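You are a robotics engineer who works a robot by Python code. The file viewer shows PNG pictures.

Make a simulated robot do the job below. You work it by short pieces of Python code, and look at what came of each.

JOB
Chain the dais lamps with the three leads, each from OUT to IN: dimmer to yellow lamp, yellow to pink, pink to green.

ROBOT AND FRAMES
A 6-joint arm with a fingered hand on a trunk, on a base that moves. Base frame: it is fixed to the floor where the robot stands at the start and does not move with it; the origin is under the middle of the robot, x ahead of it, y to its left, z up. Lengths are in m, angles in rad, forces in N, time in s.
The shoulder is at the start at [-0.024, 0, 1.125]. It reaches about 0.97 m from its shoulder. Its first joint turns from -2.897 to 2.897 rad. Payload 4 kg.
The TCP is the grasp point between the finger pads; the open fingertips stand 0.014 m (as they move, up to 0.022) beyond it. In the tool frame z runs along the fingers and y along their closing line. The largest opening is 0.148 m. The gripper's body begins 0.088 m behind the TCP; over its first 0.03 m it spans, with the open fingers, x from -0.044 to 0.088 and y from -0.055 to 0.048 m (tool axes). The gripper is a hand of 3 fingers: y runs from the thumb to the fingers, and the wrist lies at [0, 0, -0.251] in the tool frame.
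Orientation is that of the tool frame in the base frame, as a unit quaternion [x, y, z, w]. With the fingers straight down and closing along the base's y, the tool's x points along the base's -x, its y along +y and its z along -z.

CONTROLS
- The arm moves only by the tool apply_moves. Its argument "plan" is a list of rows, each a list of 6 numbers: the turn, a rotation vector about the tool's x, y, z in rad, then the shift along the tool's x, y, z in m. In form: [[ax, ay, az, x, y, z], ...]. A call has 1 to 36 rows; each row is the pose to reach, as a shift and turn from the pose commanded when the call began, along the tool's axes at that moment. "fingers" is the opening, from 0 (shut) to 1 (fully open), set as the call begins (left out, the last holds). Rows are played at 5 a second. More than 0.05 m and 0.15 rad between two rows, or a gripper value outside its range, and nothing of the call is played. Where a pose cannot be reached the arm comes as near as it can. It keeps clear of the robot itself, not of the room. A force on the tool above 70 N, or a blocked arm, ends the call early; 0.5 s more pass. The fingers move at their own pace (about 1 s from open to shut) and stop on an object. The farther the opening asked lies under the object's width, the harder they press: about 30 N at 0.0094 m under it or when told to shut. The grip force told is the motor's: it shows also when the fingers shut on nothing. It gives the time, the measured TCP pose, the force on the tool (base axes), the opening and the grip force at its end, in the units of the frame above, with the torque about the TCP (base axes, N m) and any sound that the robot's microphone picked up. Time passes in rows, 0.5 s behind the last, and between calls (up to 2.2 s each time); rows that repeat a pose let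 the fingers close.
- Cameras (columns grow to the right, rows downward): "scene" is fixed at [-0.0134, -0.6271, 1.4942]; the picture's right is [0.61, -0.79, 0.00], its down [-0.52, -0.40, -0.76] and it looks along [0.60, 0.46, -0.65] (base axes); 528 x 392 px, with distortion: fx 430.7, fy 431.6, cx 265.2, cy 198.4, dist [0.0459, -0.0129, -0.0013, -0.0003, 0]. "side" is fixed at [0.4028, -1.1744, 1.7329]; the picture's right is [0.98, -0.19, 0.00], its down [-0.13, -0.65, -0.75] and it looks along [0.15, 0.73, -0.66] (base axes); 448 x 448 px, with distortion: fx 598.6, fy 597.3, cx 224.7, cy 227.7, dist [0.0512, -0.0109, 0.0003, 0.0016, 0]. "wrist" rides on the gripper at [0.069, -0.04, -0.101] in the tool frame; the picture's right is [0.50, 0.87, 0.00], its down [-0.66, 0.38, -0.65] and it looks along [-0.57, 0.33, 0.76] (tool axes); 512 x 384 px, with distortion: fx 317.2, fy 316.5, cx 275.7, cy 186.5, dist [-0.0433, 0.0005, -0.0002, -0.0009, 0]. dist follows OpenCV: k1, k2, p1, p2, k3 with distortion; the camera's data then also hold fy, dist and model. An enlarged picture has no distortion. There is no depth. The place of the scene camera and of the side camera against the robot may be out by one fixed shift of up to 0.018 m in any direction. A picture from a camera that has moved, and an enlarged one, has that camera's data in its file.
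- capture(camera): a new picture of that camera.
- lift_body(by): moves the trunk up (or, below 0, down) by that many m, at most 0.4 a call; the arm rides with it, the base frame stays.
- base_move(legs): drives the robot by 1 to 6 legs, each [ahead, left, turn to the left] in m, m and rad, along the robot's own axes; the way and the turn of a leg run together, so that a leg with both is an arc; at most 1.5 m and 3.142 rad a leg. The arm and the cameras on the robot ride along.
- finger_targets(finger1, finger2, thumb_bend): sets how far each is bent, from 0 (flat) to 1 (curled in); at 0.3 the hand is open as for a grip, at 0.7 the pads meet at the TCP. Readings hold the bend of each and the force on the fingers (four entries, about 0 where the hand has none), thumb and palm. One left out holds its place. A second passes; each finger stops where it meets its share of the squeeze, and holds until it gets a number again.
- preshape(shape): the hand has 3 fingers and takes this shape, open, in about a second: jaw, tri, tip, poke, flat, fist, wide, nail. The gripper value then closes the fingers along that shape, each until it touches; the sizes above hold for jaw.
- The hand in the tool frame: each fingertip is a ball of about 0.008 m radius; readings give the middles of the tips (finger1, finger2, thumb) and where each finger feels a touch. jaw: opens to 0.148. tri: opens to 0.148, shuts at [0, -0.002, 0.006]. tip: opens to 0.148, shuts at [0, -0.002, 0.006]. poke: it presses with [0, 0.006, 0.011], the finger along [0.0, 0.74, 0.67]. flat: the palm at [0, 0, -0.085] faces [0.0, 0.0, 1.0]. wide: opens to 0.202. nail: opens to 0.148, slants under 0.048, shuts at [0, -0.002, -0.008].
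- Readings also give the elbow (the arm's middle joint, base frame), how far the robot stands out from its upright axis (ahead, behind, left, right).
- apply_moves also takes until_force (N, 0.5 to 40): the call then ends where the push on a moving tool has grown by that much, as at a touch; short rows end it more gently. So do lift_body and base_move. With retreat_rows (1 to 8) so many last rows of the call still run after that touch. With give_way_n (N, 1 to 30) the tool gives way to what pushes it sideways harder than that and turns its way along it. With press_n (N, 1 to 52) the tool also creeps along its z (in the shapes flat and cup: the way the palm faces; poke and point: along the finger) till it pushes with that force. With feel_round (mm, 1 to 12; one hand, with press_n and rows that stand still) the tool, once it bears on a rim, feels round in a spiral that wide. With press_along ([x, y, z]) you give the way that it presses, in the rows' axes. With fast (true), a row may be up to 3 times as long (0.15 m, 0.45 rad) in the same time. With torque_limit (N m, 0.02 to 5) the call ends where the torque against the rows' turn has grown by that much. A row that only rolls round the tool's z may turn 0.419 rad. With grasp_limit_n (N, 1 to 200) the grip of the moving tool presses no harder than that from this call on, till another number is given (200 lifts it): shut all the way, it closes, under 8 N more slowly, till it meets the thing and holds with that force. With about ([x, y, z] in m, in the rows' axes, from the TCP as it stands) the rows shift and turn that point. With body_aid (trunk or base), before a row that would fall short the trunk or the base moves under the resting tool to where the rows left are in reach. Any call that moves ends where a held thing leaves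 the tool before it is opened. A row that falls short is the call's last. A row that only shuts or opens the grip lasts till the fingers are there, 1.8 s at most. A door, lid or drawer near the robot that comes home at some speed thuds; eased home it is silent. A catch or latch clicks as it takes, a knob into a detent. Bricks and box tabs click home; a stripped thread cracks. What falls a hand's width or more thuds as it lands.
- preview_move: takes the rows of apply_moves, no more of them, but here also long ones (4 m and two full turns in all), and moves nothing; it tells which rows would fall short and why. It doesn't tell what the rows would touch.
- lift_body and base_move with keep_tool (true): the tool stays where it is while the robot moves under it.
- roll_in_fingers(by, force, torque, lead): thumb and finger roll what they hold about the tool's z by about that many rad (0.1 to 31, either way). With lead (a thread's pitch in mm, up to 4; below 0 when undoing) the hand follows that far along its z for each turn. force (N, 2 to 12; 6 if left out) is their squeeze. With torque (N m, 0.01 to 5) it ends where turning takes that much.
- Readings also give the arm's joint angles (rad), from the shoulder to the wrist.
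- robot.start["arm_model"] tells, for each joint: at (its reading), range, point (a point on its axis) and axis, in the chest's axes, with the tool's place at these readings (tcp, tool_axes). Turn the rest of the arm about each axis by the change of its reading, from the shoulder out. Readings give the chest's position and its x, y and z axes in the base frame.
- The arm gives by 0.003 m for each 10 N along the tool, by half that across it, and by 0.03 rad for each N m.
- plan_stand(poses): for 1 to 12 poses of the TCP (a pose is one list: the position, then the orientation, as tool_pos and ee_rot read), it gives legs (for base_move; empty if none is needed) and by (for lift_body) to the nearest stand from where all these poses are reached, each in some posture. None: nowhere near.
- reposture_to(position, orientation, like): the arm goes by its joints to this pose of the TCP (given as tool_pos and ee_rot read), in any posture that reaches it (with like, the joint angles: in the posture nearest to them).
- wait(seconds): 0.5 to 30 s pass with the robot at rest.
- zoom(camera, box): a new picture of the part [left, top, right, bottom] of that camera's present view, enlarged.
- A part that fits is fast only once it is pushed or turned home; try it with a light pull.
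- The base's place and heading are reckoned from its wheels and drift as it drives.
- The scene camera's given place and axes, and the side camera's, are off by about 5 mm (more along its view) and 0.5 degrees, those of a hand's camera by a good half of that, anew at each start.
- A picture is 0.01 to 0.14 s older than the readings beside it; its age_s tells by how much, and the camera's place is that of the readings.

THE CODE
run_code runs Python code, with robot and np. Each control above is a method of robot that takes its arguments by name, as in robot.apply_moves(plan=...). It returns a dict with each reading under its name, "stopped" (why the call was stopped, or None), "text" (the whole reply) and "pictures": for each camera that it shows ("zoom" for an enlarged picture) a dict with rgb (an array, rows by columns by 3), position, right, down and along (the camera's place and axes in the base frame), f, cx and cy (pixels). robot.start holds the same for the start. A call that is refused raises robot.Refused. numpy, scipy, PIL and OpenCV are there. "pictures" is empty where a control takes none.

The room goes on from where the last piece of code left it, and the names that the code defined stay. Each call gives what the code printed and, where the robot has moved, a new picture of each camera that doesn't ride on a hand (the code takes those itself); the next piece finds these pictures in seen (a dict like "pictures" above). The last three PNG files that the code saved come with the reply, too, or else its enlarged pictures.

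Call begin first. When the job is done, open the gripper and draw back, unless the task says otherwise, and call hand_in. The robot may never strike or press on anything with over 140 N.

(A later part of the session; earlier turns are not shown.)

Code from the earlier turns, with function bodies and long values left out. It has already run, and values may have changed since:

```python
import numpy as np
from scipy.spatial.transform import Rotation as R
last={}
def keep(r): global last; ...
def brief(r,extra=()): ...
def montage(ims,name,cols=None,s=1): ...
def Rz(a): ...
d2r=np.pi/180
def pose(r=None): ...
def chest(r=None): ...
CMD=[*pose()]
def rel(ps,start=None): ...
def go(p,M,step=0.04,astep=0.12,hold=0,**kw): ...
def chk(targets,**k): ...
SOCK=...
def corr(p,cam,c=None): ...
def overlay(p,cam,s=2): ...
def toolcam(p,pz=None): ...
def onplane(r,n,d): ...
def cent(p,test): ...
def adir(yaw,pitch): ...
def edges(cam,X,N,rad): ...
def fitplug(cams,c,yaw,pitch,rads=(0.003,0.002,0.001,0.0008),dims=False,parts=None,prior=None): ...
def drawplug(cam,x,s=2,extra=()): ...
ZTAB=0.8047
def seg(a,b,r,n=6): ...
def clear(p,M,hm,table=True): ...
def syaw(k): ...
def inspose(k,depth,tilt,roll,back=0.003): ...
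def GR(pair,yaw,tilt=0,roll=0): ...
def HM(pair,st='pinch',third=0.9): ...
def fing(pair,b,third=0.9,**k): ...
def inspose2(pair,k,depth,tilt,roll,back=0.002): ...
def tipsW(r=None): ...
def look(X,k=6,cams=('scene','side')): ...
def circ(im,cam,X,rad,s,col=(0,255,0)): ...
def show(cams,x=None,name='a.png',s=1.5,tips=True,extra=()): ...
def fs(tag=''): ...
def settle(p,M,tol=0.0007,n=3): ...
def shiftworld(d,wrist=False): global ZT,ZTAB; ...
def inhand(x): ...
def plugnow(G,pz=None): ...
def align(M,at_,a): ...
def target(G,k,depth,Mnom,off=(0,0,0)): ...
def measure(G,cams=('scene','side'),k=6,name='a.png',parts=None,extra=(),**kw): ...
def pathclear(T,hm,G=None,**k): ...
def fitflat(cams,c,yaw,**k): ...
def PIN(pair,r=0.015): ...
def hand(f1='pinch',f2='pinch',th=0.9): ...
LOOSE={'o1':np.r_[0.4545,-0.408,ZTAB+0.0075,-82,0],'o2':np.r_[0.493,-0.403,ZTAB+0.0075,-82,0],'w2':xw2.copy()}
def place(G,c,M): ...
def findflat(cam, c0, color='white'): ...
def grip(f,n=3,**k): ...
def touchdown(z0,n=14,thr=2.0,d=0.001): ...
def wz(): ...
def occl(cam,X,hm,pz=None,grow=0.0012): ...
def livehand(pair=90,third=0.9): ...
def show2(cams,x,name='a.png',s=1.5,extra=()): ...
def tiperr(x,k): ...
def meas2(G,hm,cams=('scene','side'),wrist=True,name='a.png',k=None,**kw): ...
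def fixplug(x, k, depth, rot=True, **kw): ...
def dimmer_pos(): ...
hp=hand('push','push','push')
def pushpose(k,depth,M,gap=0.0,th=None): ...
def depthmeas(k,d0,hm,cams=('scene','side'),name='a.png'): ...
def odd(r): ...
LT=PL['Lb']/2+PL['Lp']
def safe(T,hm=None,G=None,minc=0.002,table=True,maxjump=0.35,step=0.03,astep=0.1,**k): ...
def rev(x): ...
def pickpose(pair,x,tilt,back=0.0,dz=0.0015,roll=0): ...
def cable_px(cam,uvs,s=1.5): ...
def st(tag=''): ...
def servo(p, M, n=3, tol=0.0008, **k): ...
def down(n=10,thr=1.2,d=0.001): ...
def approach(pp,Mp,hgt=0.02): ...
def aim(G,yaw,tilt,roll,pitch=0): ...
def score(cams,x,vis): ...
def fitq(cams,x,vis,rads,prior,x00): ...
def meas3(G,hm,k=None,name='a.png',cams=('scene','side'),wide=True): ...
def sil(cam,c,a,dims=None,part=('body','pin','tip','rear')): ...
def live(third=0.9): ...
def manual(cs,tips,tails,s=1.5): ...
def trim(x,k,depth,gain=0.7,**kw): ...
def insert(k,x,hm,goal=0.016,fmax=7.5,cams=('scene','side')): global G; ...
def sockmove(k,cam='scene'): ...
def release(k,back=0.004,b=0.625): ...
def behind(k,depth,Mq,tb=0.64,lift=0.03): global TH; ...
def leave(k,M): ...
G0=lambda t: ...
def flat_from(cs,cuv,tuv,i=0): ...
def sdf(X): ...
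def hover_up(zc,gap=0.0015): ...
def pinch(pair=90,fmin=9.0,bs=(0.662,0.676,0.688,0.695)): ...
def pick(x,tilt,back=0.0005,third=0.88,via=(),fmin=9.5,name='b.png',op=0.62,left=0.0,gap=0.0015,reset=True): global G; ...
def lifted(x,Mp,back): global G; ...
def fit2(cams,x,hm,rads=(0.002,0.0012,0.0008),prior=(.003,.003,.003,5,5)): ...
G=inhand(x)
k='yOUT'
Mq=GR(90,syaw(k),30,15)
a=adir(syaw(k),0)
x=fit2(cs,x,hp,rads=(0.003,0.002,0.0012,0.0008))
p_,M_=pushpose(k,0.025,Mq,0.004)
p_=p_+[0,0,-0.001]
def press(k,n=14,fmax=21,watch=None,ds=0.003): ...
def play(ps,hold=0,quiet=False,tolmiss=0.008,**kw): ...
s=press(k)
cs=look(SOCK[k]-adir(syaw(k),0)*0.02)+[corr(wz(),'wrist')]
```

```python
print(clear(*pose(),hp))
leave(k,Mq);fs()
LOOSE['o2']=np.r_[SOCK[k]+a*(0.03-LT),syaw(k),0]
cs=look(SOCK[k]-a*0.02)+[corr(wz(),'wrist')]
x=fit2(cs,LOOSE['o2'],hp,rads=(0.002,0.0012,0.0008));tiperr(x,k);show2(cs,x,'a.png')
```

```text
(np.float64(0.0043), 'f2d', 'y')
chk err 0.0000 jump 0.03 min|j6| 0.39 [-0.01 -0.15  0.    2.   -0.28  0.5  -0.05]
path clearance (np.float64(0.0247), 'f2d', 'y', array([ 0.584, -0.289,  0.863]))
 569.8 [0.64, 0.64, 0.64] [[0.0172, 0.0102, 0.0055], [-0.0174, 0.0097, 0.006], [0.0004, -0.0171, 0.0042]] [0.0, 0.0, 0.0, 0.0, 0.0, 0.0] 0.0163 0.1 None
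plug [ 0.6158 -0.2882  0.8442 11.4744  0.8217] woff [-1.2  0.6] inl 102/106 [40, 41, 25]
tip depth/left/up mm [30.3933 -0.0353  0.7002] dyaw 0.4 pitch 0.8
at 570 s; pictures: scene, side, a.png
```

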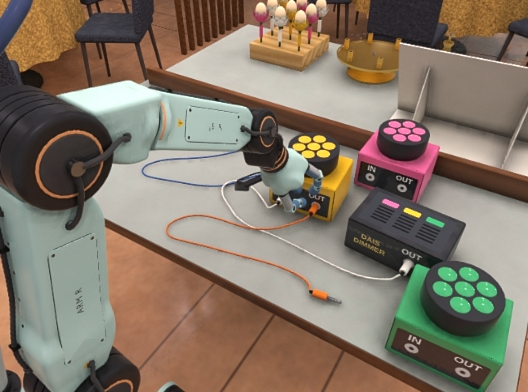

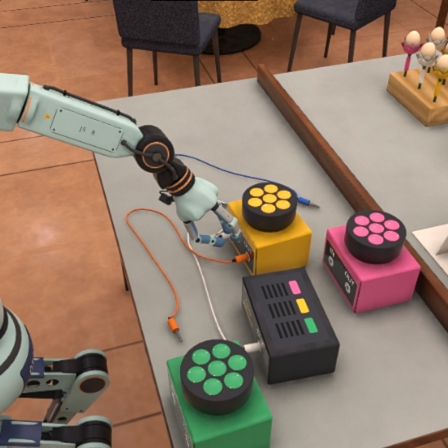

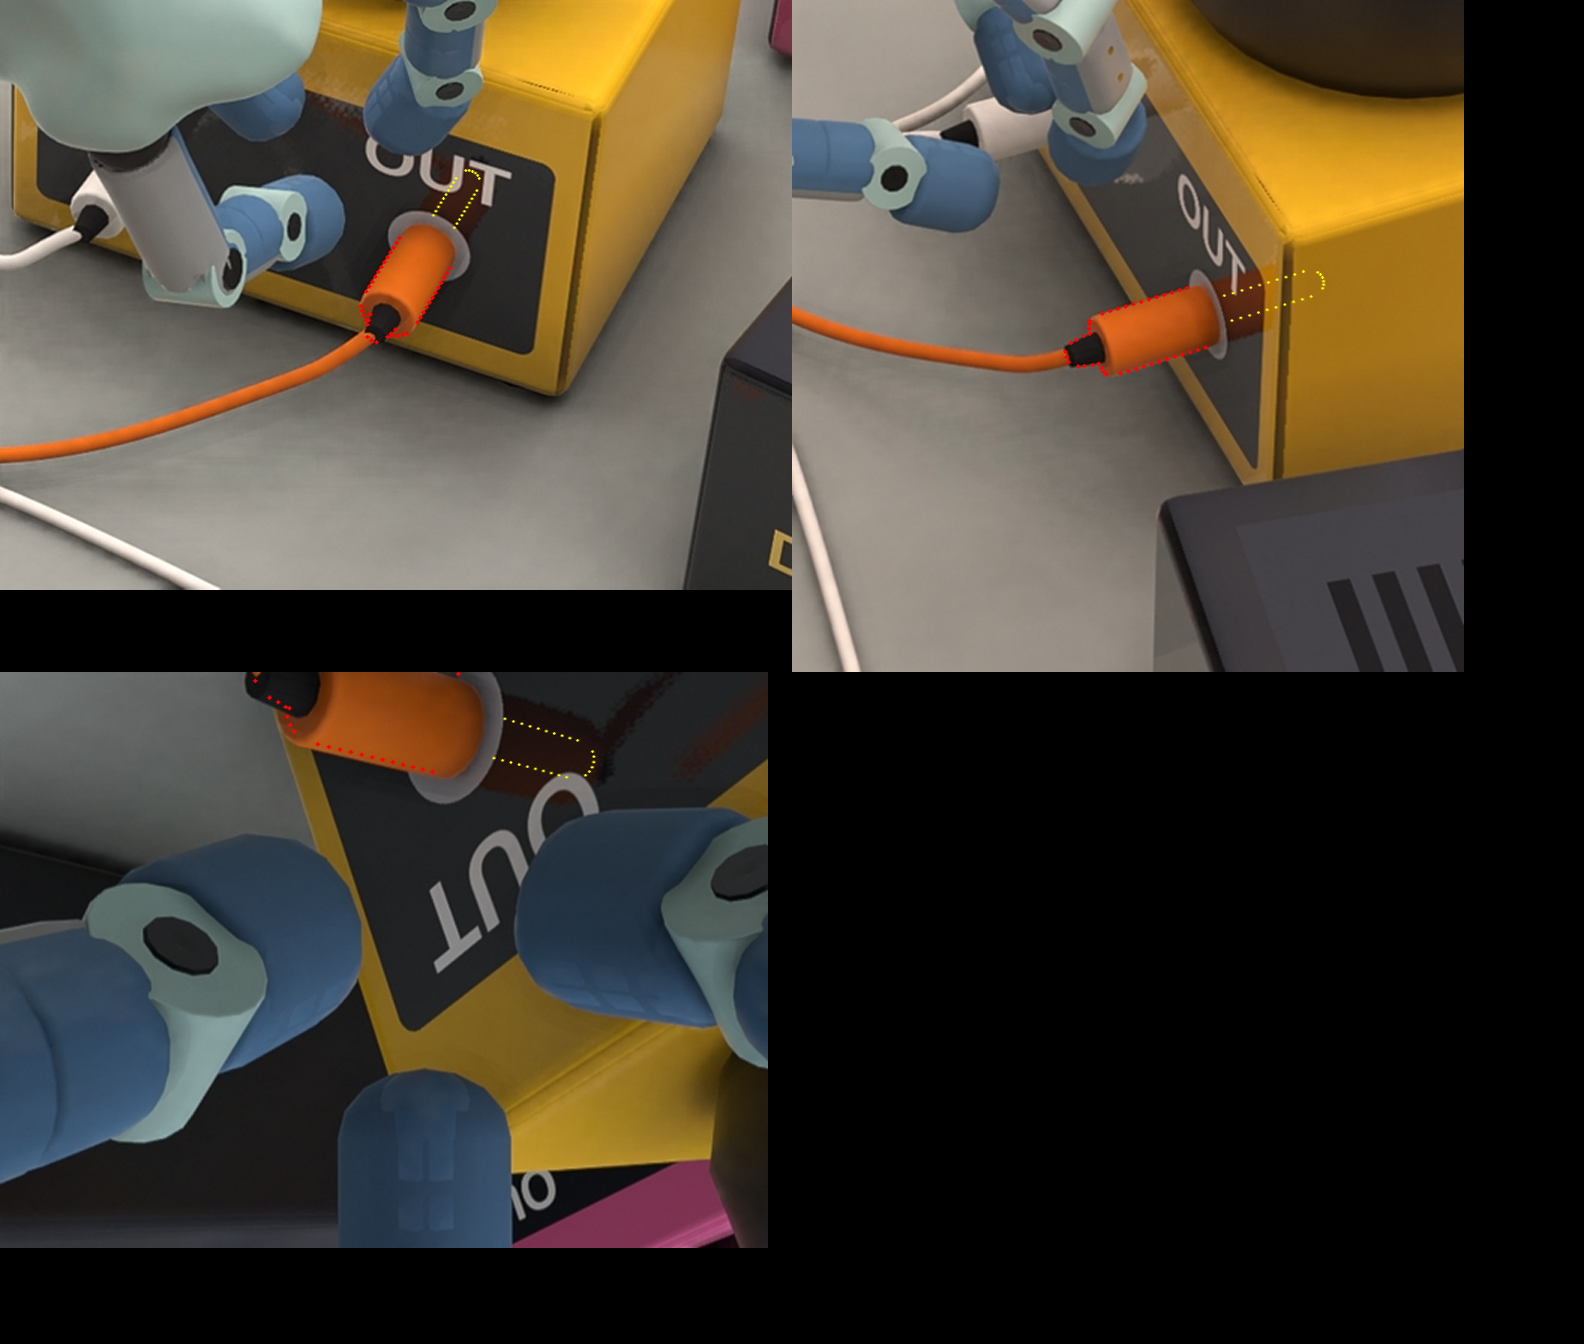

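```python
x1=LOOSE['o1'].copy()
cs=look(x1[:3],5)
x1=fitflat(cs,x1[:3],x1[3]);print(x1);show2(cs,x1,'a.png')
k='pIN'
def withplug(hm,G):
    s=np.array(seg(G[0]-G[1]*0.02,G[0]+G[1]*0.009,0.0075));return (np.r_[hm[0],s],hm[1]+['plug']*len(s))
for third in (0.9,1.0):
  for tilt in (10,15,20,24,28):
    row=[]
    for roll in (-30,-26,-22,-18,-14):
        Gx=G0(tilt);cl=[clear(*target(Gx,k,d,GR(90,syaw(k),tilt,roll)),HM(90,'pinch',third)) for d in (-0.004,0.005,0.016)]
        c=min(cl);row.append('%5.1f %s-%s'%(c[0]*1000,c[1],c[2]))
    print(third,tilt,row)
print(last['joint angles'],chest())
```

```text
plug c [ 0.4511 -0.4133  0.8087] yaw -75.8 pitch 0.0 inl 128/133 []
[  0.4511  -0.4133   0.8087 -75.7825   0.0002]
0.9 10 [' -0.1 thp-d', '  3.7 thp-d', '  7.6 thp-d', '  1.8 cam-yh', ' -6.7 cam-yh']
0.9 15 [' -0.7 thp-d', '  2.9 thp-d', '  6.0 cam-yh', ' -2.6 cam-yh', '-11.1 cam-yh']
0.9 20 [' -0.9 thp-d', '  2.8 thp-d', '  2.9 cam-yh', ' -4.8 cam-yh', '-12.4 cam-yh']
0.9 24 [' -1.5 thp-d', '  2.1 thp-d', '  1.7 cam-yh', ' -5.6 cam-yh', '-12.5 cam-yh']
0.9 28 [' -1.9 thp-d', '  1.9 thp-d', '  0.7 cam-yh', ' -6.0 cam-yh', '-12.3 cam-yh']
1.0 10 ['  0.6 thp-d', '  4.2 thp-d', '  5.7 thd-p', '  1.8 cam-yh', ' -6.7 cam-yh']
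1.0 15 [' -0.6 thp-d', '  3.2 thp-d', '  6.0 cam-yh', ' -2.6 cam-yh', '-11.1 cam-yh']
1.0 20 [' -0.2 thp-d', '  3.2 thp-d', '  2.9 cam-yh', ' -4.8 cam-yh', '-12.4 cam-yh']
1.0 24 [' -1.5 thp-d', '  2.3 thp-d', '  1.7 cam-yh', ' -5.6 cam-yh', '-12.5 cam-yh']
1.0 28 [' -1.4 thp-d', '  2.3 thp-d', '  0.7 cam-yh', ' -6.0 cam-yh', '-12.3 cam-yh']
[-0.005, -0.155, 0.0, 2.002, -0.271, 0.503, -0.058] (array([ 0.0291, -0.2508,  0.8914]), array([[ 0.971 , -0.0029,  0.2392],
       [ 0.0028,  1.    ,  0.0007],
       [-0.2392,  0.    ,  0.971 ]]))
at 570 s; pictures: a.png
```

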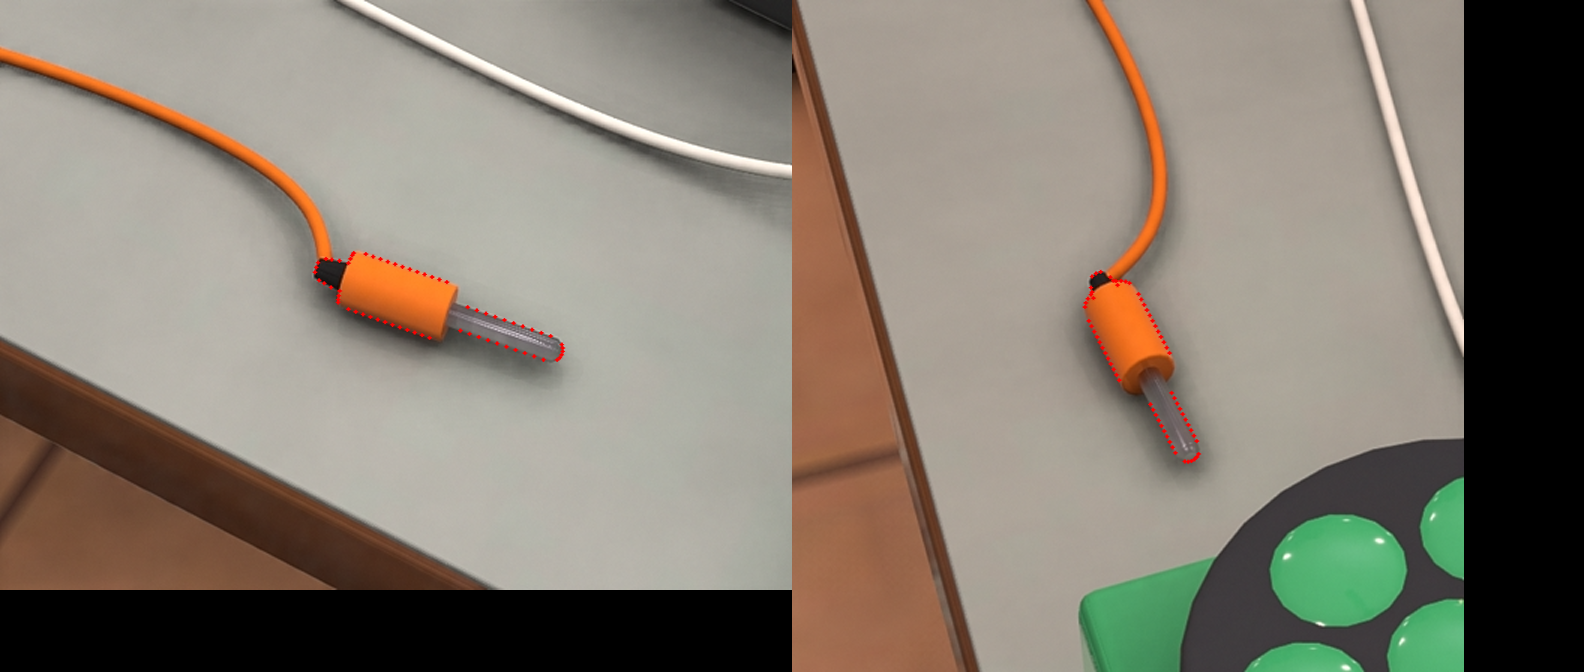

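```python
def clears(p,M,hm,keys=('y','yh','d','p','ph','g','gh')):
    S_,nm=hm;d=sdf(p+S_[:,:3]@M.T);out={}
    for k,v in d.items():
        if k in keys:
            v=v-S_[:,3];i=v.argmin()
            if v[i]<0.02: out[k]=(round(v[i]*1000,1),nm[i])
    return out
def fmt(o): return ' '.join('%s:%s %.1f'%(k,v[1],v[0]) for k,v in o.items())
for tilt in (12,16,20,24):
    for roll in (-24,-22):
        for d in (-0.004,0.016):
            print('pinch',tilt,roll,d,fmt(clears(*target(G0(tilt),k,d,GR(90,syaw(k),tilt,roll)),HM(90,'pinch',0.9))))
th=np.array([0,-0.0185,0.0058])
for tilt in (12,16,20,24,28):
    for roll in (-25,-22):
        for d in (0.010,0.030):
            print('push',tilt,roll,d,fmt(clears(*pushpose(k,d,GR(90,syaw(k),tilt,roll),0,th),hp)))
```

```text
pinch 12 -24 -0.004 y:f1m 11.9 yh:cam 14.3 d:thp 5.2
pinch 12 -24 0.016 y:f1m 14.1 yh:cam 13.0 p:thd 11.1 ph:palm 16.1 d:thp 6.4
pinch 12 -22 -0.004 y:f1m 9.8 yh:cam 10.0 d:thp 7.1
pinch 12 -22 0.016 y:f1m 12.3 yh:cam 8.7 p:thd 11.1 ph:palm 16.0 d:thp 8.3
pinch 16 -24 -0.004 y:f1m 11.7 yh:cam 12.4 d:thp 4.7
pinch 16 -24 0.016 y:f1m 13.6 yh:cam 9.5 p:thd 13.6 d:thp 6.1
pinch 16 -22 -0.004 y:f1m 9.5 yh:cam 8.3 d:thp 6.5
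pinch 16 -22 0.016 y:f1m 11.4 yh:cam 5.2 p:thd 13.6 d:thp 7.9
pinch 20 -24 -0.004 y:f1m 11.4 yh:cam 11.5 d:thp 4.7
pinch 20 -24 0.016 y:f1m 13.1 yh:cam 6.9 p:thd 16.1 d:thp 5.9
pinch 20 -22 -0.004 y:f1m 9.1 yh:cam 7.8 d:thp 6.7
pinch 20 -22 0.016 y:f1m 10.9 yh:cam 2.9 p:thd 16.1 d:thp 7.8
pinch 24 -24 -0.004 y:f1m 10.9 yh:cam 11.5 d:thp 3.9
pinch 24 -24 0.016 y:f1m 12.7 yh:cam 5.3 p:thd 18.6 d:thp 5.3
pinch 24 -22 -0.004 y:f1m 8.7 yh:cam 8.1 d:thp 5.7
pinch 24 -22 0.016 y:f1m 10.5 yh:cam 1.7 p:thd 18.6 d:thp 7.1
push 12 -25 0.01 y:f1m 13.0 yh:cam 16.8 d:thp 3.9
push 12 -25 0.03 y:f1m 19.4 yh:cam 17.8 p:f2p 1.4 ph:palm 5.8 d:thp 5.2
push 12 -22 0.01 y:f1m 10.3 yh:cam 10.3 d:thp 6.7
push 12 -22 0.03 y:f1m 17.7 yh:cam 11.3 p:f2p 1.4 ph:palm 5.4 d:thp 8.0
push 16 -25 0.01 y:f1m 13.7 yh:cam 15.0 d:thp 3.5
push 16 -25 0.03 y:f1m 18.7 yh:cam 14.5 p:f2p 5.7 ph:palm 13.8 d:thp 4.9
push 16 -22 0.01 y:f1m 10.7 yh:cam 8.6 d:thp 6.2
push 16 -22 0.03 y:f1m 16.1 yh:cam 8.0 p:f2p 5.7 ph:palm 13.4 d:thp 7.6
push 20 -25 0.01 y:f1m 14.2 yh:cam 13.7 d:thp 3.7
push 20 -25 0.03 y:f1m 17.8 yh:cam 11.6 p:f1d 7.9 d:thp 5.2
push 20 -22 0.01 y:f1m 11.1 yh:cam 7.5 d:thp 6.2
push 20 -22 0.03 y:f1m 14.8 yh:cam 5.2 p:f2d 7.9 d:thp 7.7
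push 24 -25 0.01 y:f1m 14.7 yh:cam 13.0 d:thp 3.2
push 24 -25 0.03 y:f1m 17.2 yh:cam 9.2 p:f2d 8.6 d:thp 4.5
push 24 -22 0.01 y:f1m 11.4 yh:cam 7.2 d:thp 6.1
push 24 -22 0.03 y:f1m 13.9 yh:cam 3.1 p:f1d 8.6 d:thp 7.3
push 28 -25 0.01 y:f1m 14.9 yh:cam 13.0 d:thp 2.7
push 28 -25 0.03 y:f1m 16.9 yh:cam 7.7 p:f2d 9.4 d:thp 4.1
push 28 -22 0.01 y:f1m 11.7 yh:cam 7.6 d:thp 5.4
push 28 -22 0.03 y:f1m 13.5 yh:cam 2.0 p:f1d 9.4 d:thp 6.8
at 570 s; pictures: none, as the robot has not moved
```

```python
LOOSE.pop('o1',None)
pp,Mp=pickpose(90,x1,20,back=0.0005,dz=0.001)
p0,M0=pose()
T=[(p0+[-0.04,0,0.03],M0),(np.array([0.49,-0.35,0.92]),GR(90,-30,25,5)),(pp+[0,0,0.06],Mp)]
chk(T+[(pp,Mp)],step=0.02,astep=0.08);pathclear(T,HM(90,'open'))
Gx=G0(20);Mn=GR(90,syaw(k),20,-23.5)
T2=[(pp+[0,0,0.02],Mp),place(Gx,[0.47,-0.39,0.85],GR(90,-35,20,-8)),place(Gx,[0.54,-0.36,0.885],GR(90,6,20,-23.5)),place(Gx,[0.60,-0.355,0.92],GR(90,6,20,-23.5)),place(Gx,[0.74,-0.34,0.92],Mn),target(Gx,k,-0.004,Mn),target(Gx,k,0.016,Mn)]
for i in range(len(T2)): chk(T+[(pp,Mp)]+T2[:i+1],step=0.02,astep=0.08)
c0=list(CMD)
for i in range(len(T2)-1):
    CMD[:]=T2[i];pathclear([T2[i+1]],HM(90,'pinch'),Gx if i<5 else None)
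CMD[:]=c0
```

```text
chk err 0.0000 jump 0.09 min|j6| 0.53 [ 0.22 -0.09  0.    2.15 -0.4   0.73  1.4 ]
path clearance (np.float64(0.0258), 'f1d', 'y', array([ 0.578, -0.278,  0.909]))
chk err 0.0000 jump 0.09 min|j6| 0.53 [ 0.22 -0.12  0.    2.12 -0.37  0.78  1.36]
chk err 0.0000 jump 0.16 min|j6| 0.53 [ 0.42 -0.24  0.    2.21  0.27  0.6   0.06]
chk err 0.0000 jump 0.16 min|j6| 0.53 [ 0.58  0.04  0.    1.82  0.74  1.15 -0.93]
chk err 0.0000 jump 0.16 min|j6| 0.53 [ 0.51  0.14  0.    1.56  0.69  1.23 -0.76]
chk err 0.0000 jump 0.16 min|j6| 0.53 [ 0.36  0.51  0.    0.92  0.61  1.35 -0.47]
chk err 0.0000 jump 0.16 min|j6| 0.53 [ 0.34  0.57  0.    1.04  0.63  1.2  -0.56]
chk err 0.0000 jump 0.16 min|j6| 0.53 [ 0.33  0.64  0.    0.9   0.61  1.25 -0.51]
path clearance (np.float64(0.0189), 'plug', 'table', array([ 0.449, -0.403,  0.834]))
path clearance (np.float64(0.0249), 'plug', 'd', array([ 0.525, -0.365,  0.888]))
path clearance (np.float64(0.0169), 'f2d', 'd', array([ 0.569, -0.36 ,  0.913]))
path clearance (np.float64(0.0169), 'f1d', 'y', array([ 0.629, -0.354,  0.926]))
path clearance (np.float64(0.004), 'plug', 'p', array([ 0.742, -0.341,  0.85 ]))
path clearance (np.float64(0.0055), 'thp', 'd', array([ 0.747, -0.34 ,  0.85 ]))
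at 570 s; pictures: none, as the robot has not moved
```

```python
def prepick(x,tilt,back=0.0005,third=0.88,via=(),op=0.62,left=0.0,gap=0.0015,reset=True,roll=0):
    global PP,MP,ZC
    if reset: grip(0.23)
    fing(90,op,third);keep(robot.wait(seconds=1));CMD[:]=pose()
    pp,Mp=pickpose(90,x,tilt,back=back,dz=0.001,roll=roll);pp=pp+adir(x[3]+90,0)*left;PP,MP=pp,Mp
    print('pick clearance',clear(pp,Mp,HM(90,'open',third if third==1.0 else 0.9),False))
    T=list(via)+[(pp+[0,0,0.06],Mp)]
    if chk(T+[(pp,Mp)],step=0.02,astep=0.08)[1]>0.35: print('jump');return False
    if not safe(T,HM(90,'open'),step=0.02,astep=0.08,quiet=True): return False
    approach(pp,Mp);fing(90,0.645,None);keep(robot.wait(seconds=0.5));down(thr=0.9);ZC=tipsW()[:2,2].min();hover_up(ZC,gap)
    st();print(tipsW()[:2,2]-ZC,(pose()[0]-pp)*1000)
    print('tips in plug frame',((tipsW()[:2]-x[:3])@Rz(x[3]*d2r)*1000).round(1))
    return True
def pinch1(b=0.688):
    fing(90,b,None);keep(robot.wait(seconds=1.5));st('pinch');print(last['mean force'])
safe([(p0+[-0.04,0,0.03],M0)],hp,step=0.015,quiet=True)
print(prepick(x1,20,via=[T[1]]))
cs=look(x1[:3])+[corr(wz(),'wrist')];show(cs,None,'a.png')
```

```text
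chk err 0.0000 jump 0.03 min|j6| 0.52 [-0.01 -0.29  0.    2.06 -0.24  0.58 -0.09]
path clearance (np.float64(0.0284), 'f1d', 'y', array([ 0.578, -0.278,  0.909]))
pick clearance (np.float64(0.0895), 'f1p', 'd')
chk err 0.0000 jump 0.10 min|j6| 0.60 [ 0.22 -0.09  0.    2.15 -0.4   0.73  1.4 ]
chk err 0.0000 jump 0.10 min|j6| 0.60 [ 0.23 -0.17  0.    2.06 -0.33  0.89  1.3 ]
path clearance (np.float64(0.0611), 'f1d', 'table', array([ 0.449, -0.404,  0.873]))
servo err [-1.0939 -1.2248  1.4266]
down 5 [0.8101 0.8094] [0.32, 0.26, 2.62] [1.5, 2.4] [[0.0174, 0.0048, 0.0152], [-0.0183, 0.0051, 0.0146], None]
STOP/short: stopped in row 2: the held thing left the tool; the commanded pose is now the measured one miss [-0.0013  0.0016 -0.0005]
time: 590.8
raised [0.0013 0.0019] [0.0, 0.0]
 591.7 [[0.0171, 0.0089, 0.0065], [-0.017, 0.0093, 0.0059], [0.0, 0.0189, -0.018]] [0.0, 0.0, 0.0, 0.0, 0.0, 0.1] None None
[0.0013 0.0019] [-1.2939 -2.4248  1.0266]
tips in plug frame [[  3.1  15.2   2. ]
 [  3.1 -18.9   2.7]]
True
at 592 s; pictures: scene, side, a.png
```

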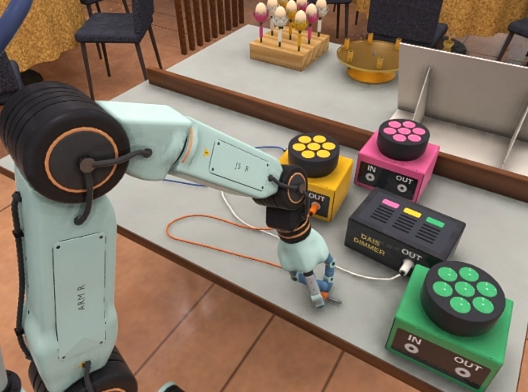

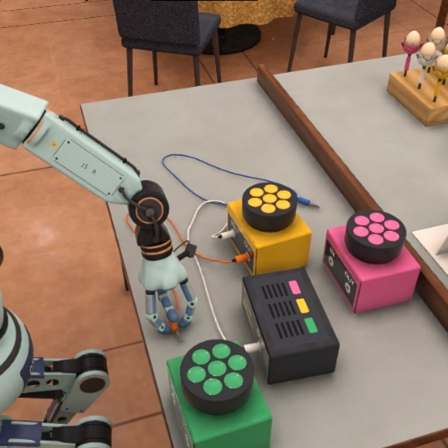

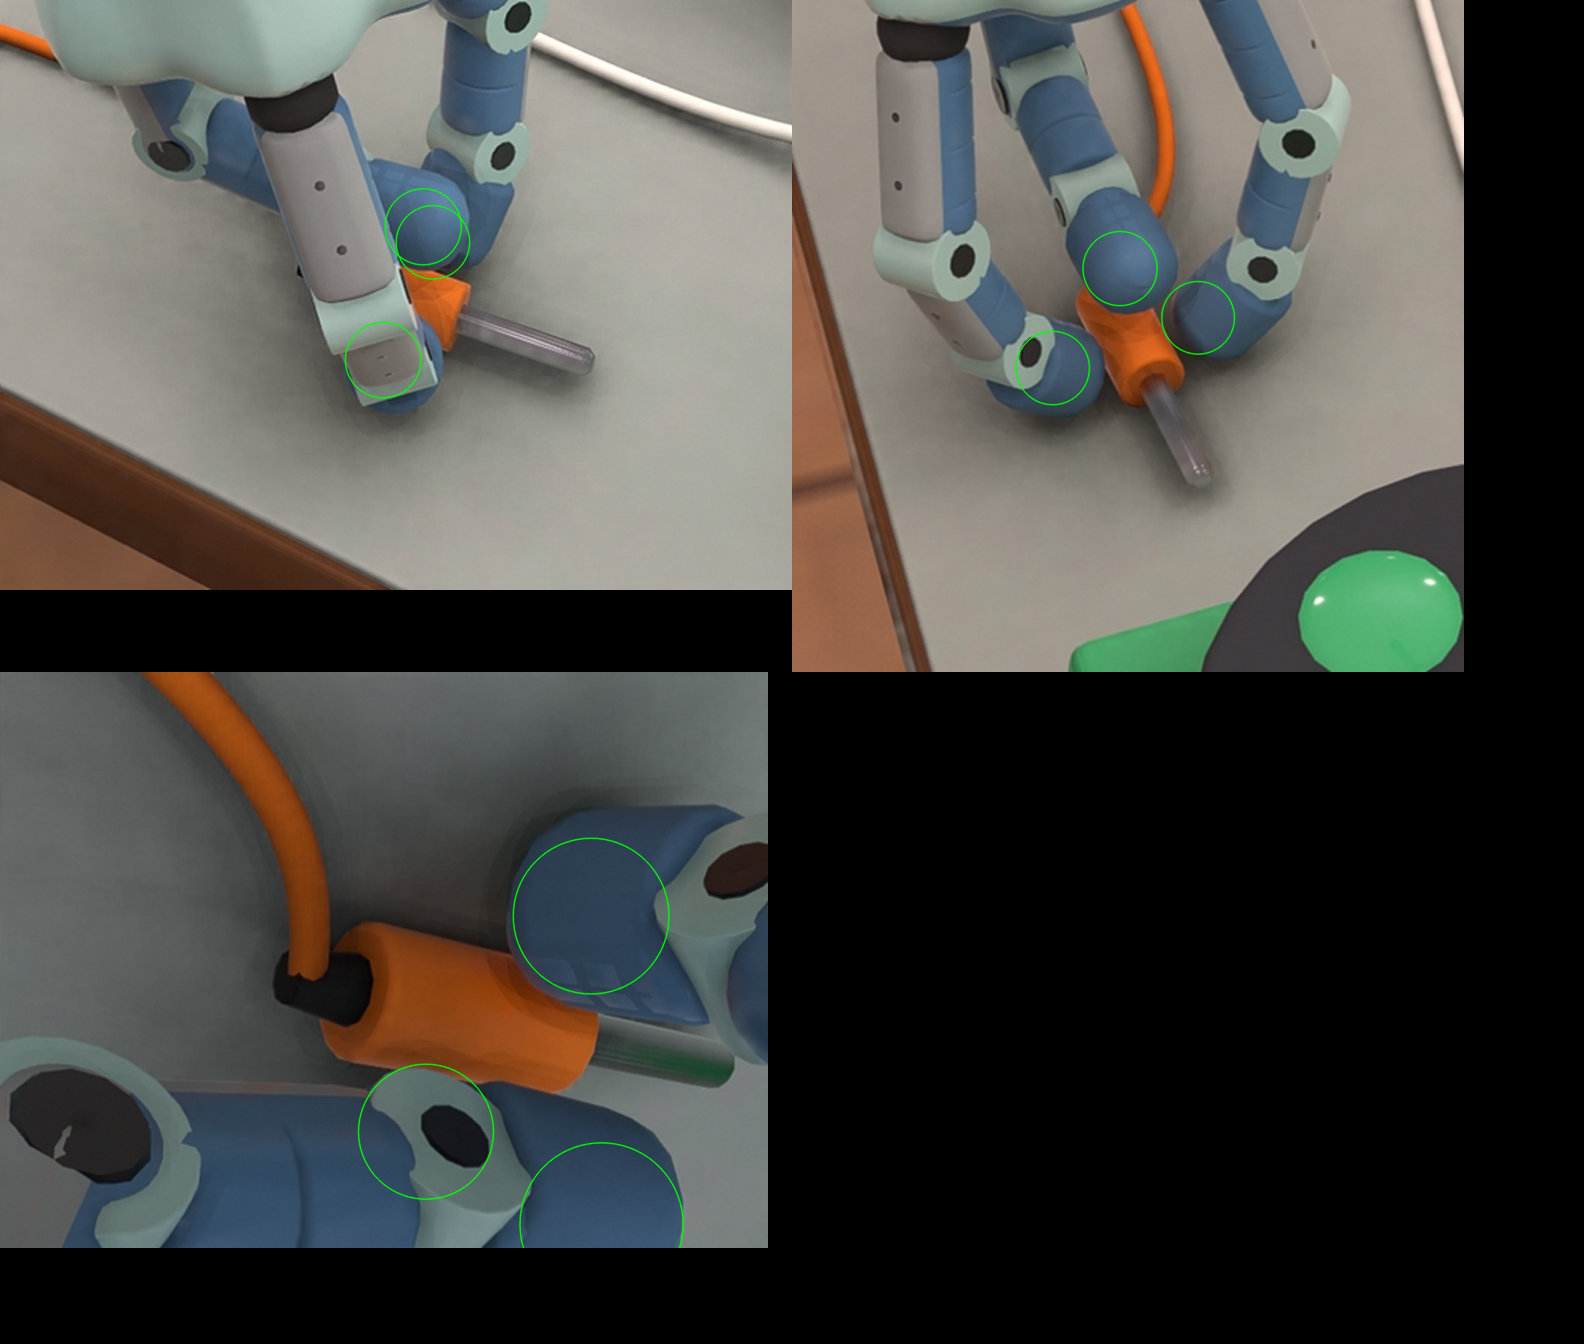

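```python
def centre(x,along=0.001,dz=None,n=3):
    Rr=Rz(x[3]*d2r)
    for i in range(n):
        e=(tipsW()[:2].mean(0)-x[:3])@Rr;d=np.array([along-e[0],-e[1],0 if dz is None else dz-e[2]])
        if abs(d[0])<0.001 and abs(d[1])<0.0006 and abs(d[2])<0.0004: break
        go(CMD[0]+Rr@d*0.8,CMD[1],step=0.002,hold=3,quiet=True)
    print('tips in plug frame',((tipsW()[:2]-x[:3])@Rr*1000).round(1),last['finger forces'][:2])
centre(x1,0.001,0.002)
W0=[wz()]
if sum(last['finger forces'][:2])<0.5:
    pinch1(0.688);W0.append(wz())
    if min(last['finger forces'][:2])>4: print(lifted(x1,MP,0.0));W0.append(wz())
montage(W0,'a.png',3)
```

```text
tips in plug frame [[  1.5  16.9   3.7]
 [  1.5 -17.2   4.4]] [0.0, 0.0]
pinch 597.5 [[0.0117, 0.0042, 0.0068], [-0.0116, 0.0051, 0.0065], [0.0, 0.0189, -0.018]] [9.8, 10.0, 0.1, 0.1, 0.0, 0.0] [[0.0071, 0.0039, 0.0092], [-0.0065, 0.005, 0.0093], None] None
[0.14, -1.7, 3.81]
lift 598.9 [[0.0117, 0.0041, 0.007], [-0.0116, 0.0051, 0.0065], [0.0, 0.0189, -0.018]] [7.9, 8.0, 0.0, 0.0, 0.0, 0.1] [[0.0066, 0.0032, 0.0084], [-0.0072, 0.0043, 0.0085], None] None
contact offset mm (out +) [1.6 2.2]
True
at 599 s; pictures: scene, side, a.png
```

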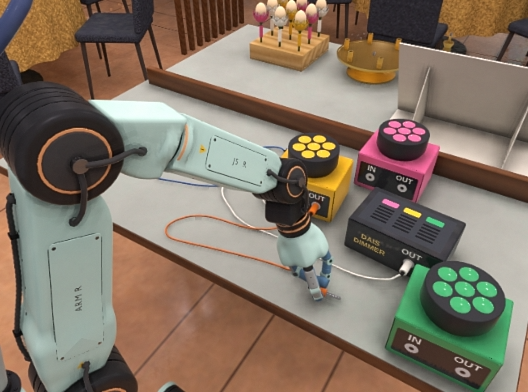

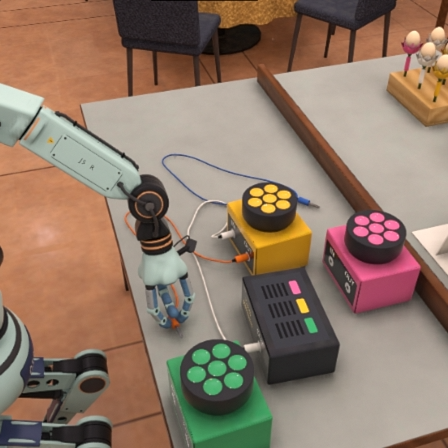

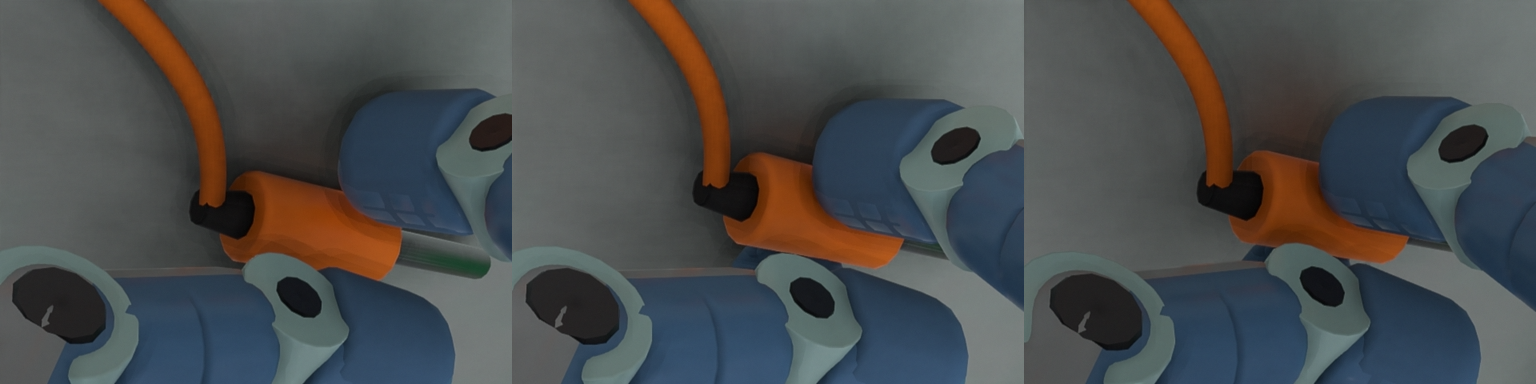

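```python
for i in range(3):
    keep(robot.wait(seconds=1.5));st()
x,cs=meas3(G,live(),wide=False)
print(inhand(x),G)
print('tips in plug frame',((tipsW()[:2]-x[:3])@np.stack([adir(*x[3:5]),adir(x[3]+90,0),np.cross(adir(*x[3:5]),adir(x[3]+90,0))],1)*1000).round(1))
```

```text
600.4 [[0.0117, 0.0041, 0.007], [-0.0116, 0.0051, 0.0065], [0.0, 0.0189, -0.018]] [8.0, 8.0, 0.1, 0.0, 0.0, 0.0] [[0.007, 0.0028, 0.0085], [-0.0065, 0.0038, 0.0095], None] None
 601.9 [[0.0117, 0.0041, 0.007], [-0.0116, 0.0051, 0.0065], [0.0, 0.0189, -0.018]] [8.0, 8.0, 0.0, 0.0, 0.0, 0.0] [[0.007, 0.0033, 0.0079], [-0.0062, 0.0041, 0.0096], None] None
 603.4 [[0.0117, 0.0041, 0.007], [-0.0116, 0.0051, 0.0065], [0.0, 0.0189, -0.018]] [8.0, 8.0, 0.0, 0.1, 0.0, 0.2] [[0.0072, 0.0031, 0.0077], [-0.0072, 0.0042, 0.0087], None] None
plug [  0.4524  -0.4099   0.817  -75.4428  -0.7659] woff [-1.9  1.3] inl 86/100 [33, 37, 30]
(array([0.0025, 0.0032, 0.0096]), array([0.0115, 0.9359, 0.3521])) (array([-0.0003,  0.0037,  0.0084]), array([0.0771, 0.9364, 0.3425]))
tips in plug frame [[  0.    9.2   2.8]
 [  0.5 -14.1   3.5]]
at 603 s; pictures: scene, side, a.png
```

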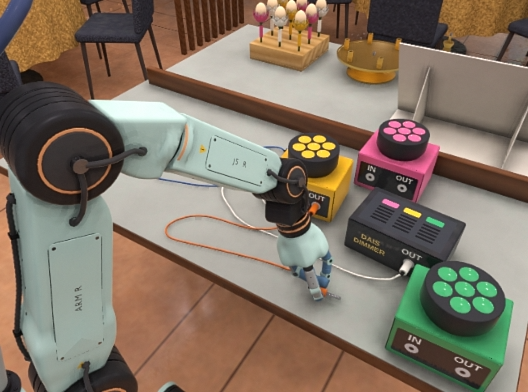

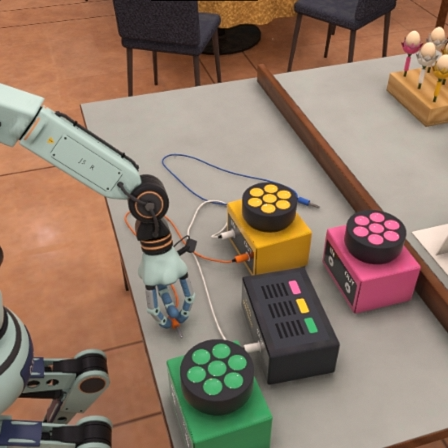

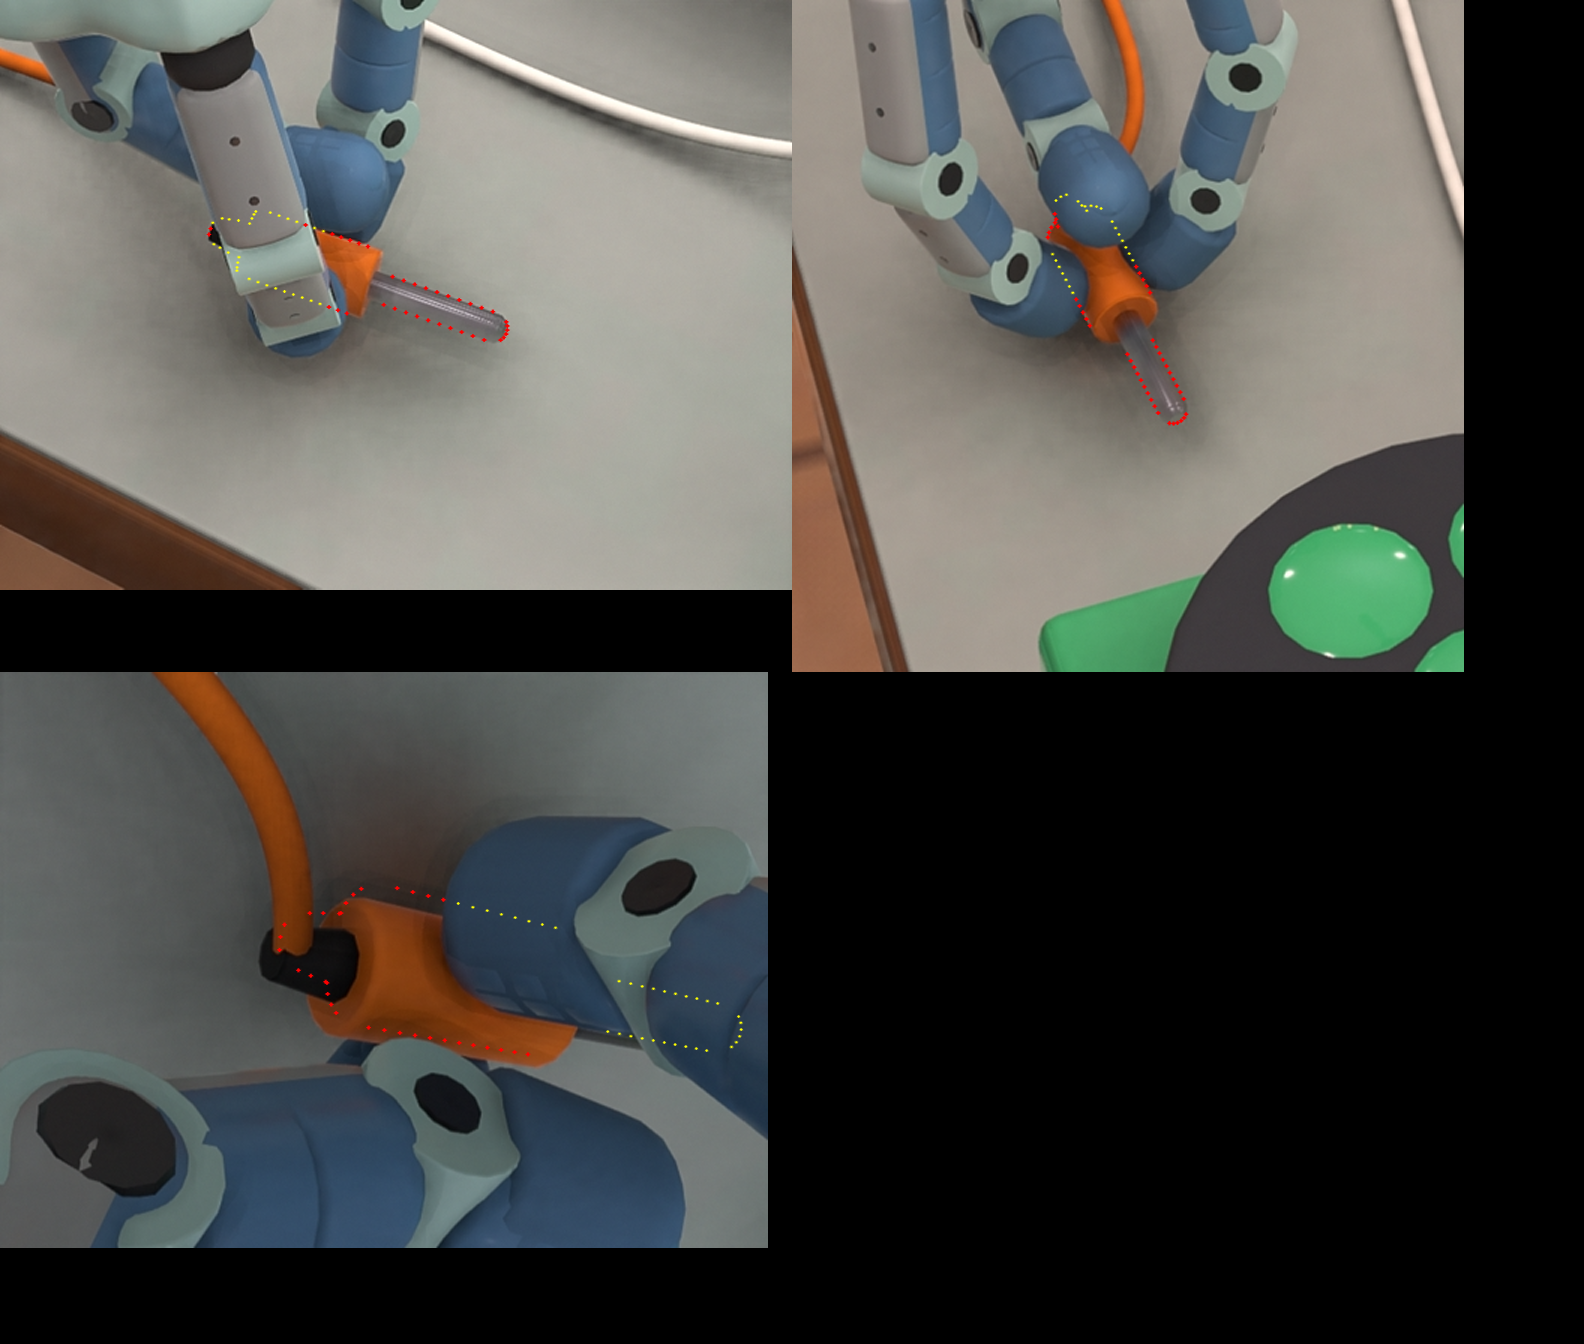

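```python
zt=tipsW()[:2,2].min()
go(CMD[0]+[0,0,-0.0075],CMD[1],step=0.002,hold=2,quiet=True);st();print(last['mean force'],tipsW()[:2,2])
fing(90,0.64,None);keep(robot.wait(seconds=1));CMD[:]=pose();st()
down(thr=0.9);ZC=tipsW()[:2,2].min();hover_up(ZC,0.0012)
cs=look(x1[:3])+[corr(wz(),'wrist')]
x1=fit2(cs,np.r_[x[:2],ZTAB+0.0075,x[3],0],HM(90,'open'),prior=(.003,.003,.0003,5,.5));show2(cs,x1,'a.png')
print('tips in plug frame',((tipsW()[:2]-x1[:3])@Rz(x1[3]*d2r)*1000).round(1),last['finger forces'][:2])
```

```text
604.7 [[0.0117, 0.0041, 0.007], [-0.0116, 0.0051, 0.0065], [0.0, 0.0189, -0.018]] [8.0, 8.0, 0.1, 0.0, 0.0, 0.1] [[0.0074, 0.0031, 0.0076], [-0.0074, 0.0043, 0.009], None] None
[-0.15, 0.3, 0.16] [0.8128 0.8136]
 606.6 [[0.0177, 0.0097, 0.0066], [-0.0161, 0.0094, 0.0053], [-0.0001, 0.0192, -0.0185]] [0.0, 0.0, 0.1, 0.0, 0.0, 0.1] None None
down 6 [0.8102 0.811 ] [0.24, 0.18, 1.7] [0.6, 2.3] [[0.0183, 0.0051, 0.0147], [-0.018, 0.0049, 0.0145], None]
STOP/short: stopped in row 3: the held thing left the tool; the commanded pose is now the measured one miss [0.0001 0.0003 0.0002]
time: 613.0
raised [0.0025 0.003 ] [0.0, 0.0]
plug [  0.4521  -0.4103   0.8088 -76.3892  -0.0337] woff [-1.5 -0.5] inl 94/119 [37, 48, 34]
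tips in plug frame [[  3.7  13.2   3.9]
 [  3.7 -18.6   4.4]] [0.0, 0.0]
at 615 s; pictures: scene, side, a.png
```

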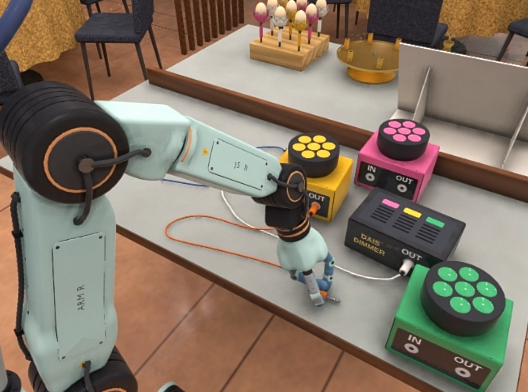

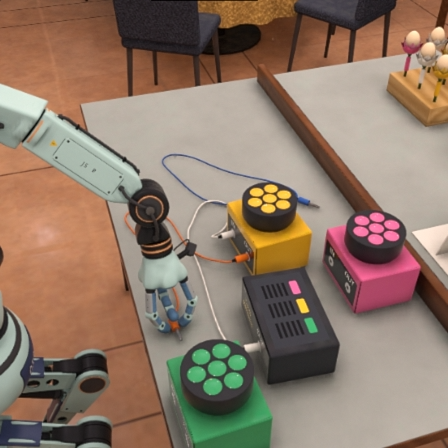

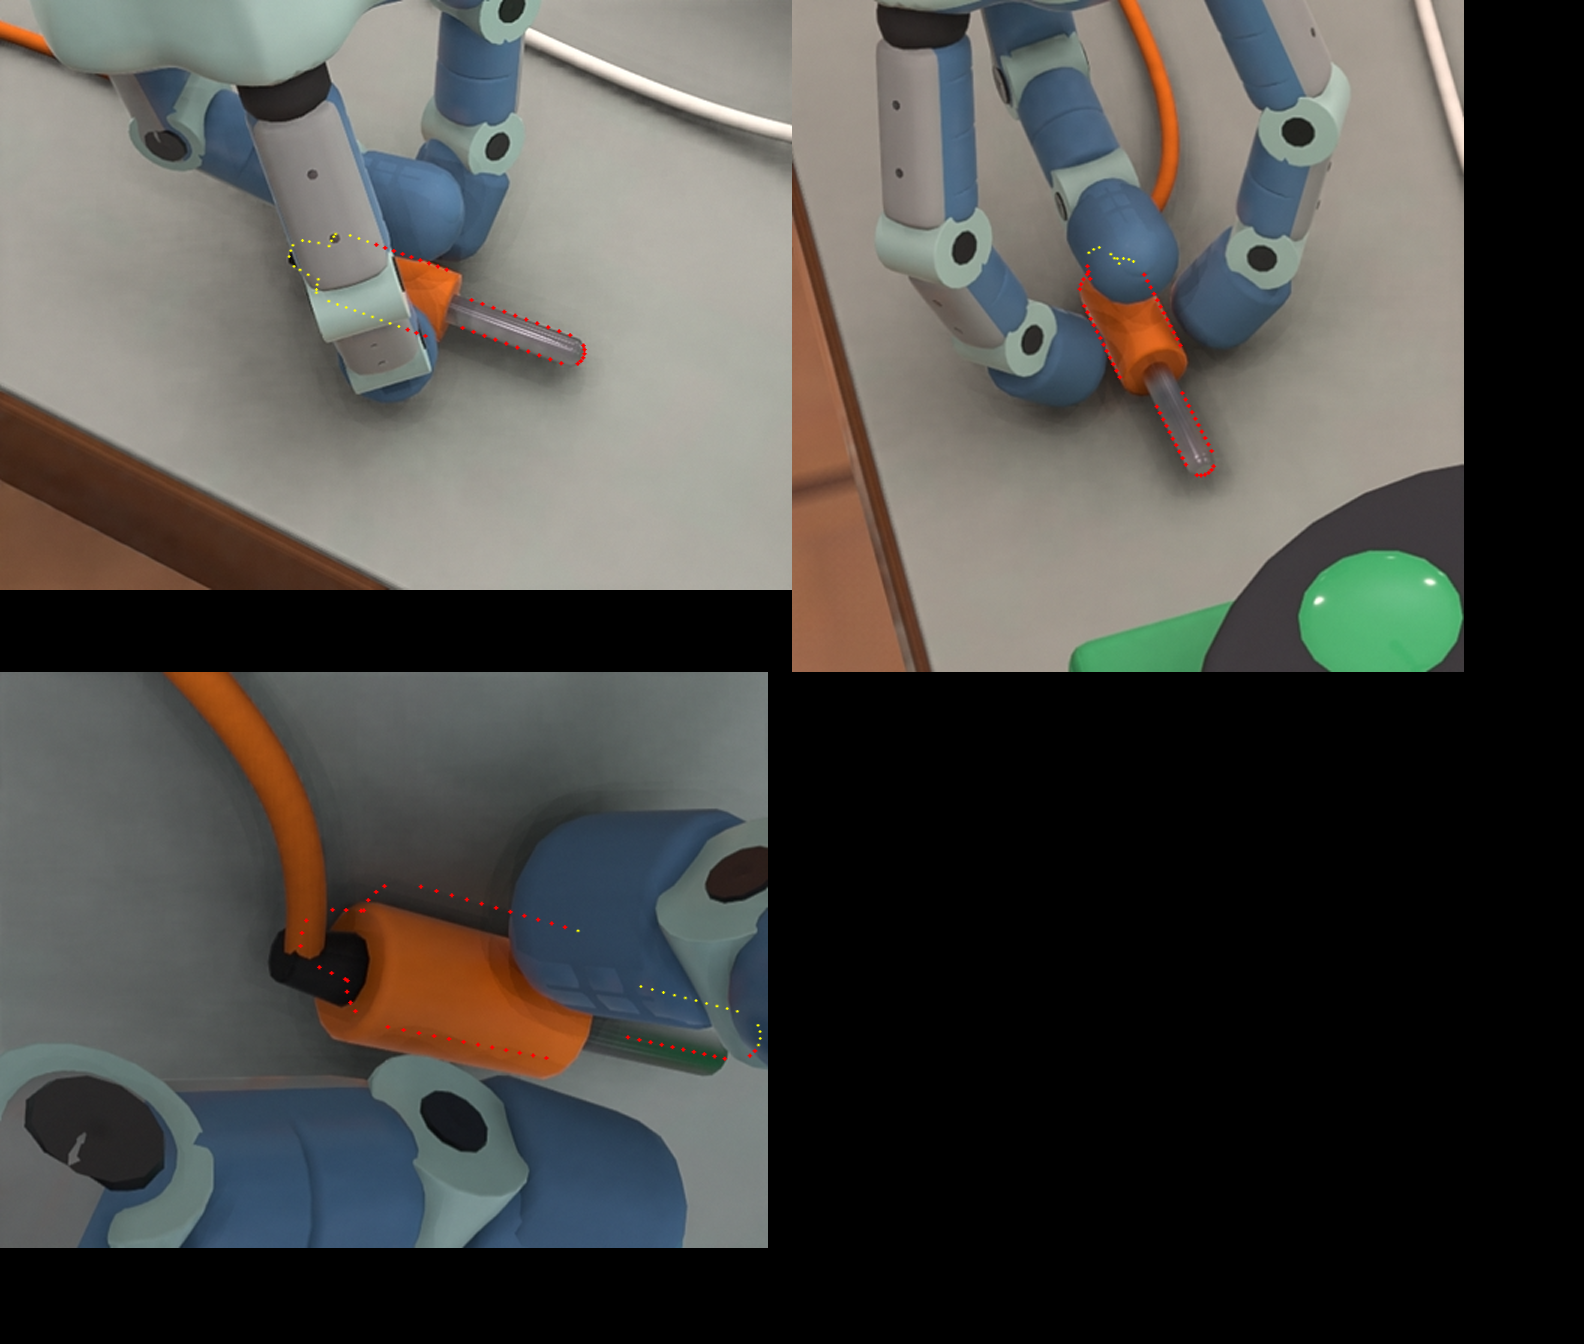

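```python
go(CMD[0]+[0,0,-0.0016]-adir(x1[3],0)*0.001,CMD[1],hold=4,quiet=True);st();print(tipsW()[:2,2],last['mean force'])
W0=[wz()]
if sum(last['finger forces'][:2])<0.5:
    pinch1(0.689);W0.append(wz());print(tipsW()[:2,2])
    if min(last['finger forces'][:2])>4: print(lifted(x1,MP,0.0));W0.append(wz())
montage(W0,'a.png',3)
```

```text
615.7 [[0.0157, 0.0099, 0.0064], [-0.0161, 0.01, 0.0058], [-0.0004, 0.0197, -0.0183]] [0.0, 0.0, 0.0, 0.1, 0.1, 0.0] None None
[0.81   0.8105] [-0.07, 0.17, 0.0]
pinch 618.4 [[0.012, 0.0018, 0.0084], [-0.0123, 0.0012, 0.0064], [-0.0002, 0.0185, -0.018]] [10.6, 7.0, 0.1, 0.0, 0.0, 0.1] [[0.0095, 0.0008, 0.0111], [-0.0088, 0.0012, 0.0083], None] None
[0.41, -0.84, 3.09]
[0.8083 0.8099]
lift 619.9 [[0.0125, 0.0115, 0.006], [-0.0126, 0.0118, 0.0079], [-0.0005, 0.0191, -0.0201]] [6.3, 6.8, 0.0, 0.0, 0.0, 0.0] [[0.0078, 0.0115, 0.0077], [-0.0071, 0.0104, 0.0077], None] None
contact offset mm (out +) [1.6 0.3]
True
at 620 s; pictures: scene, side, a.png
```

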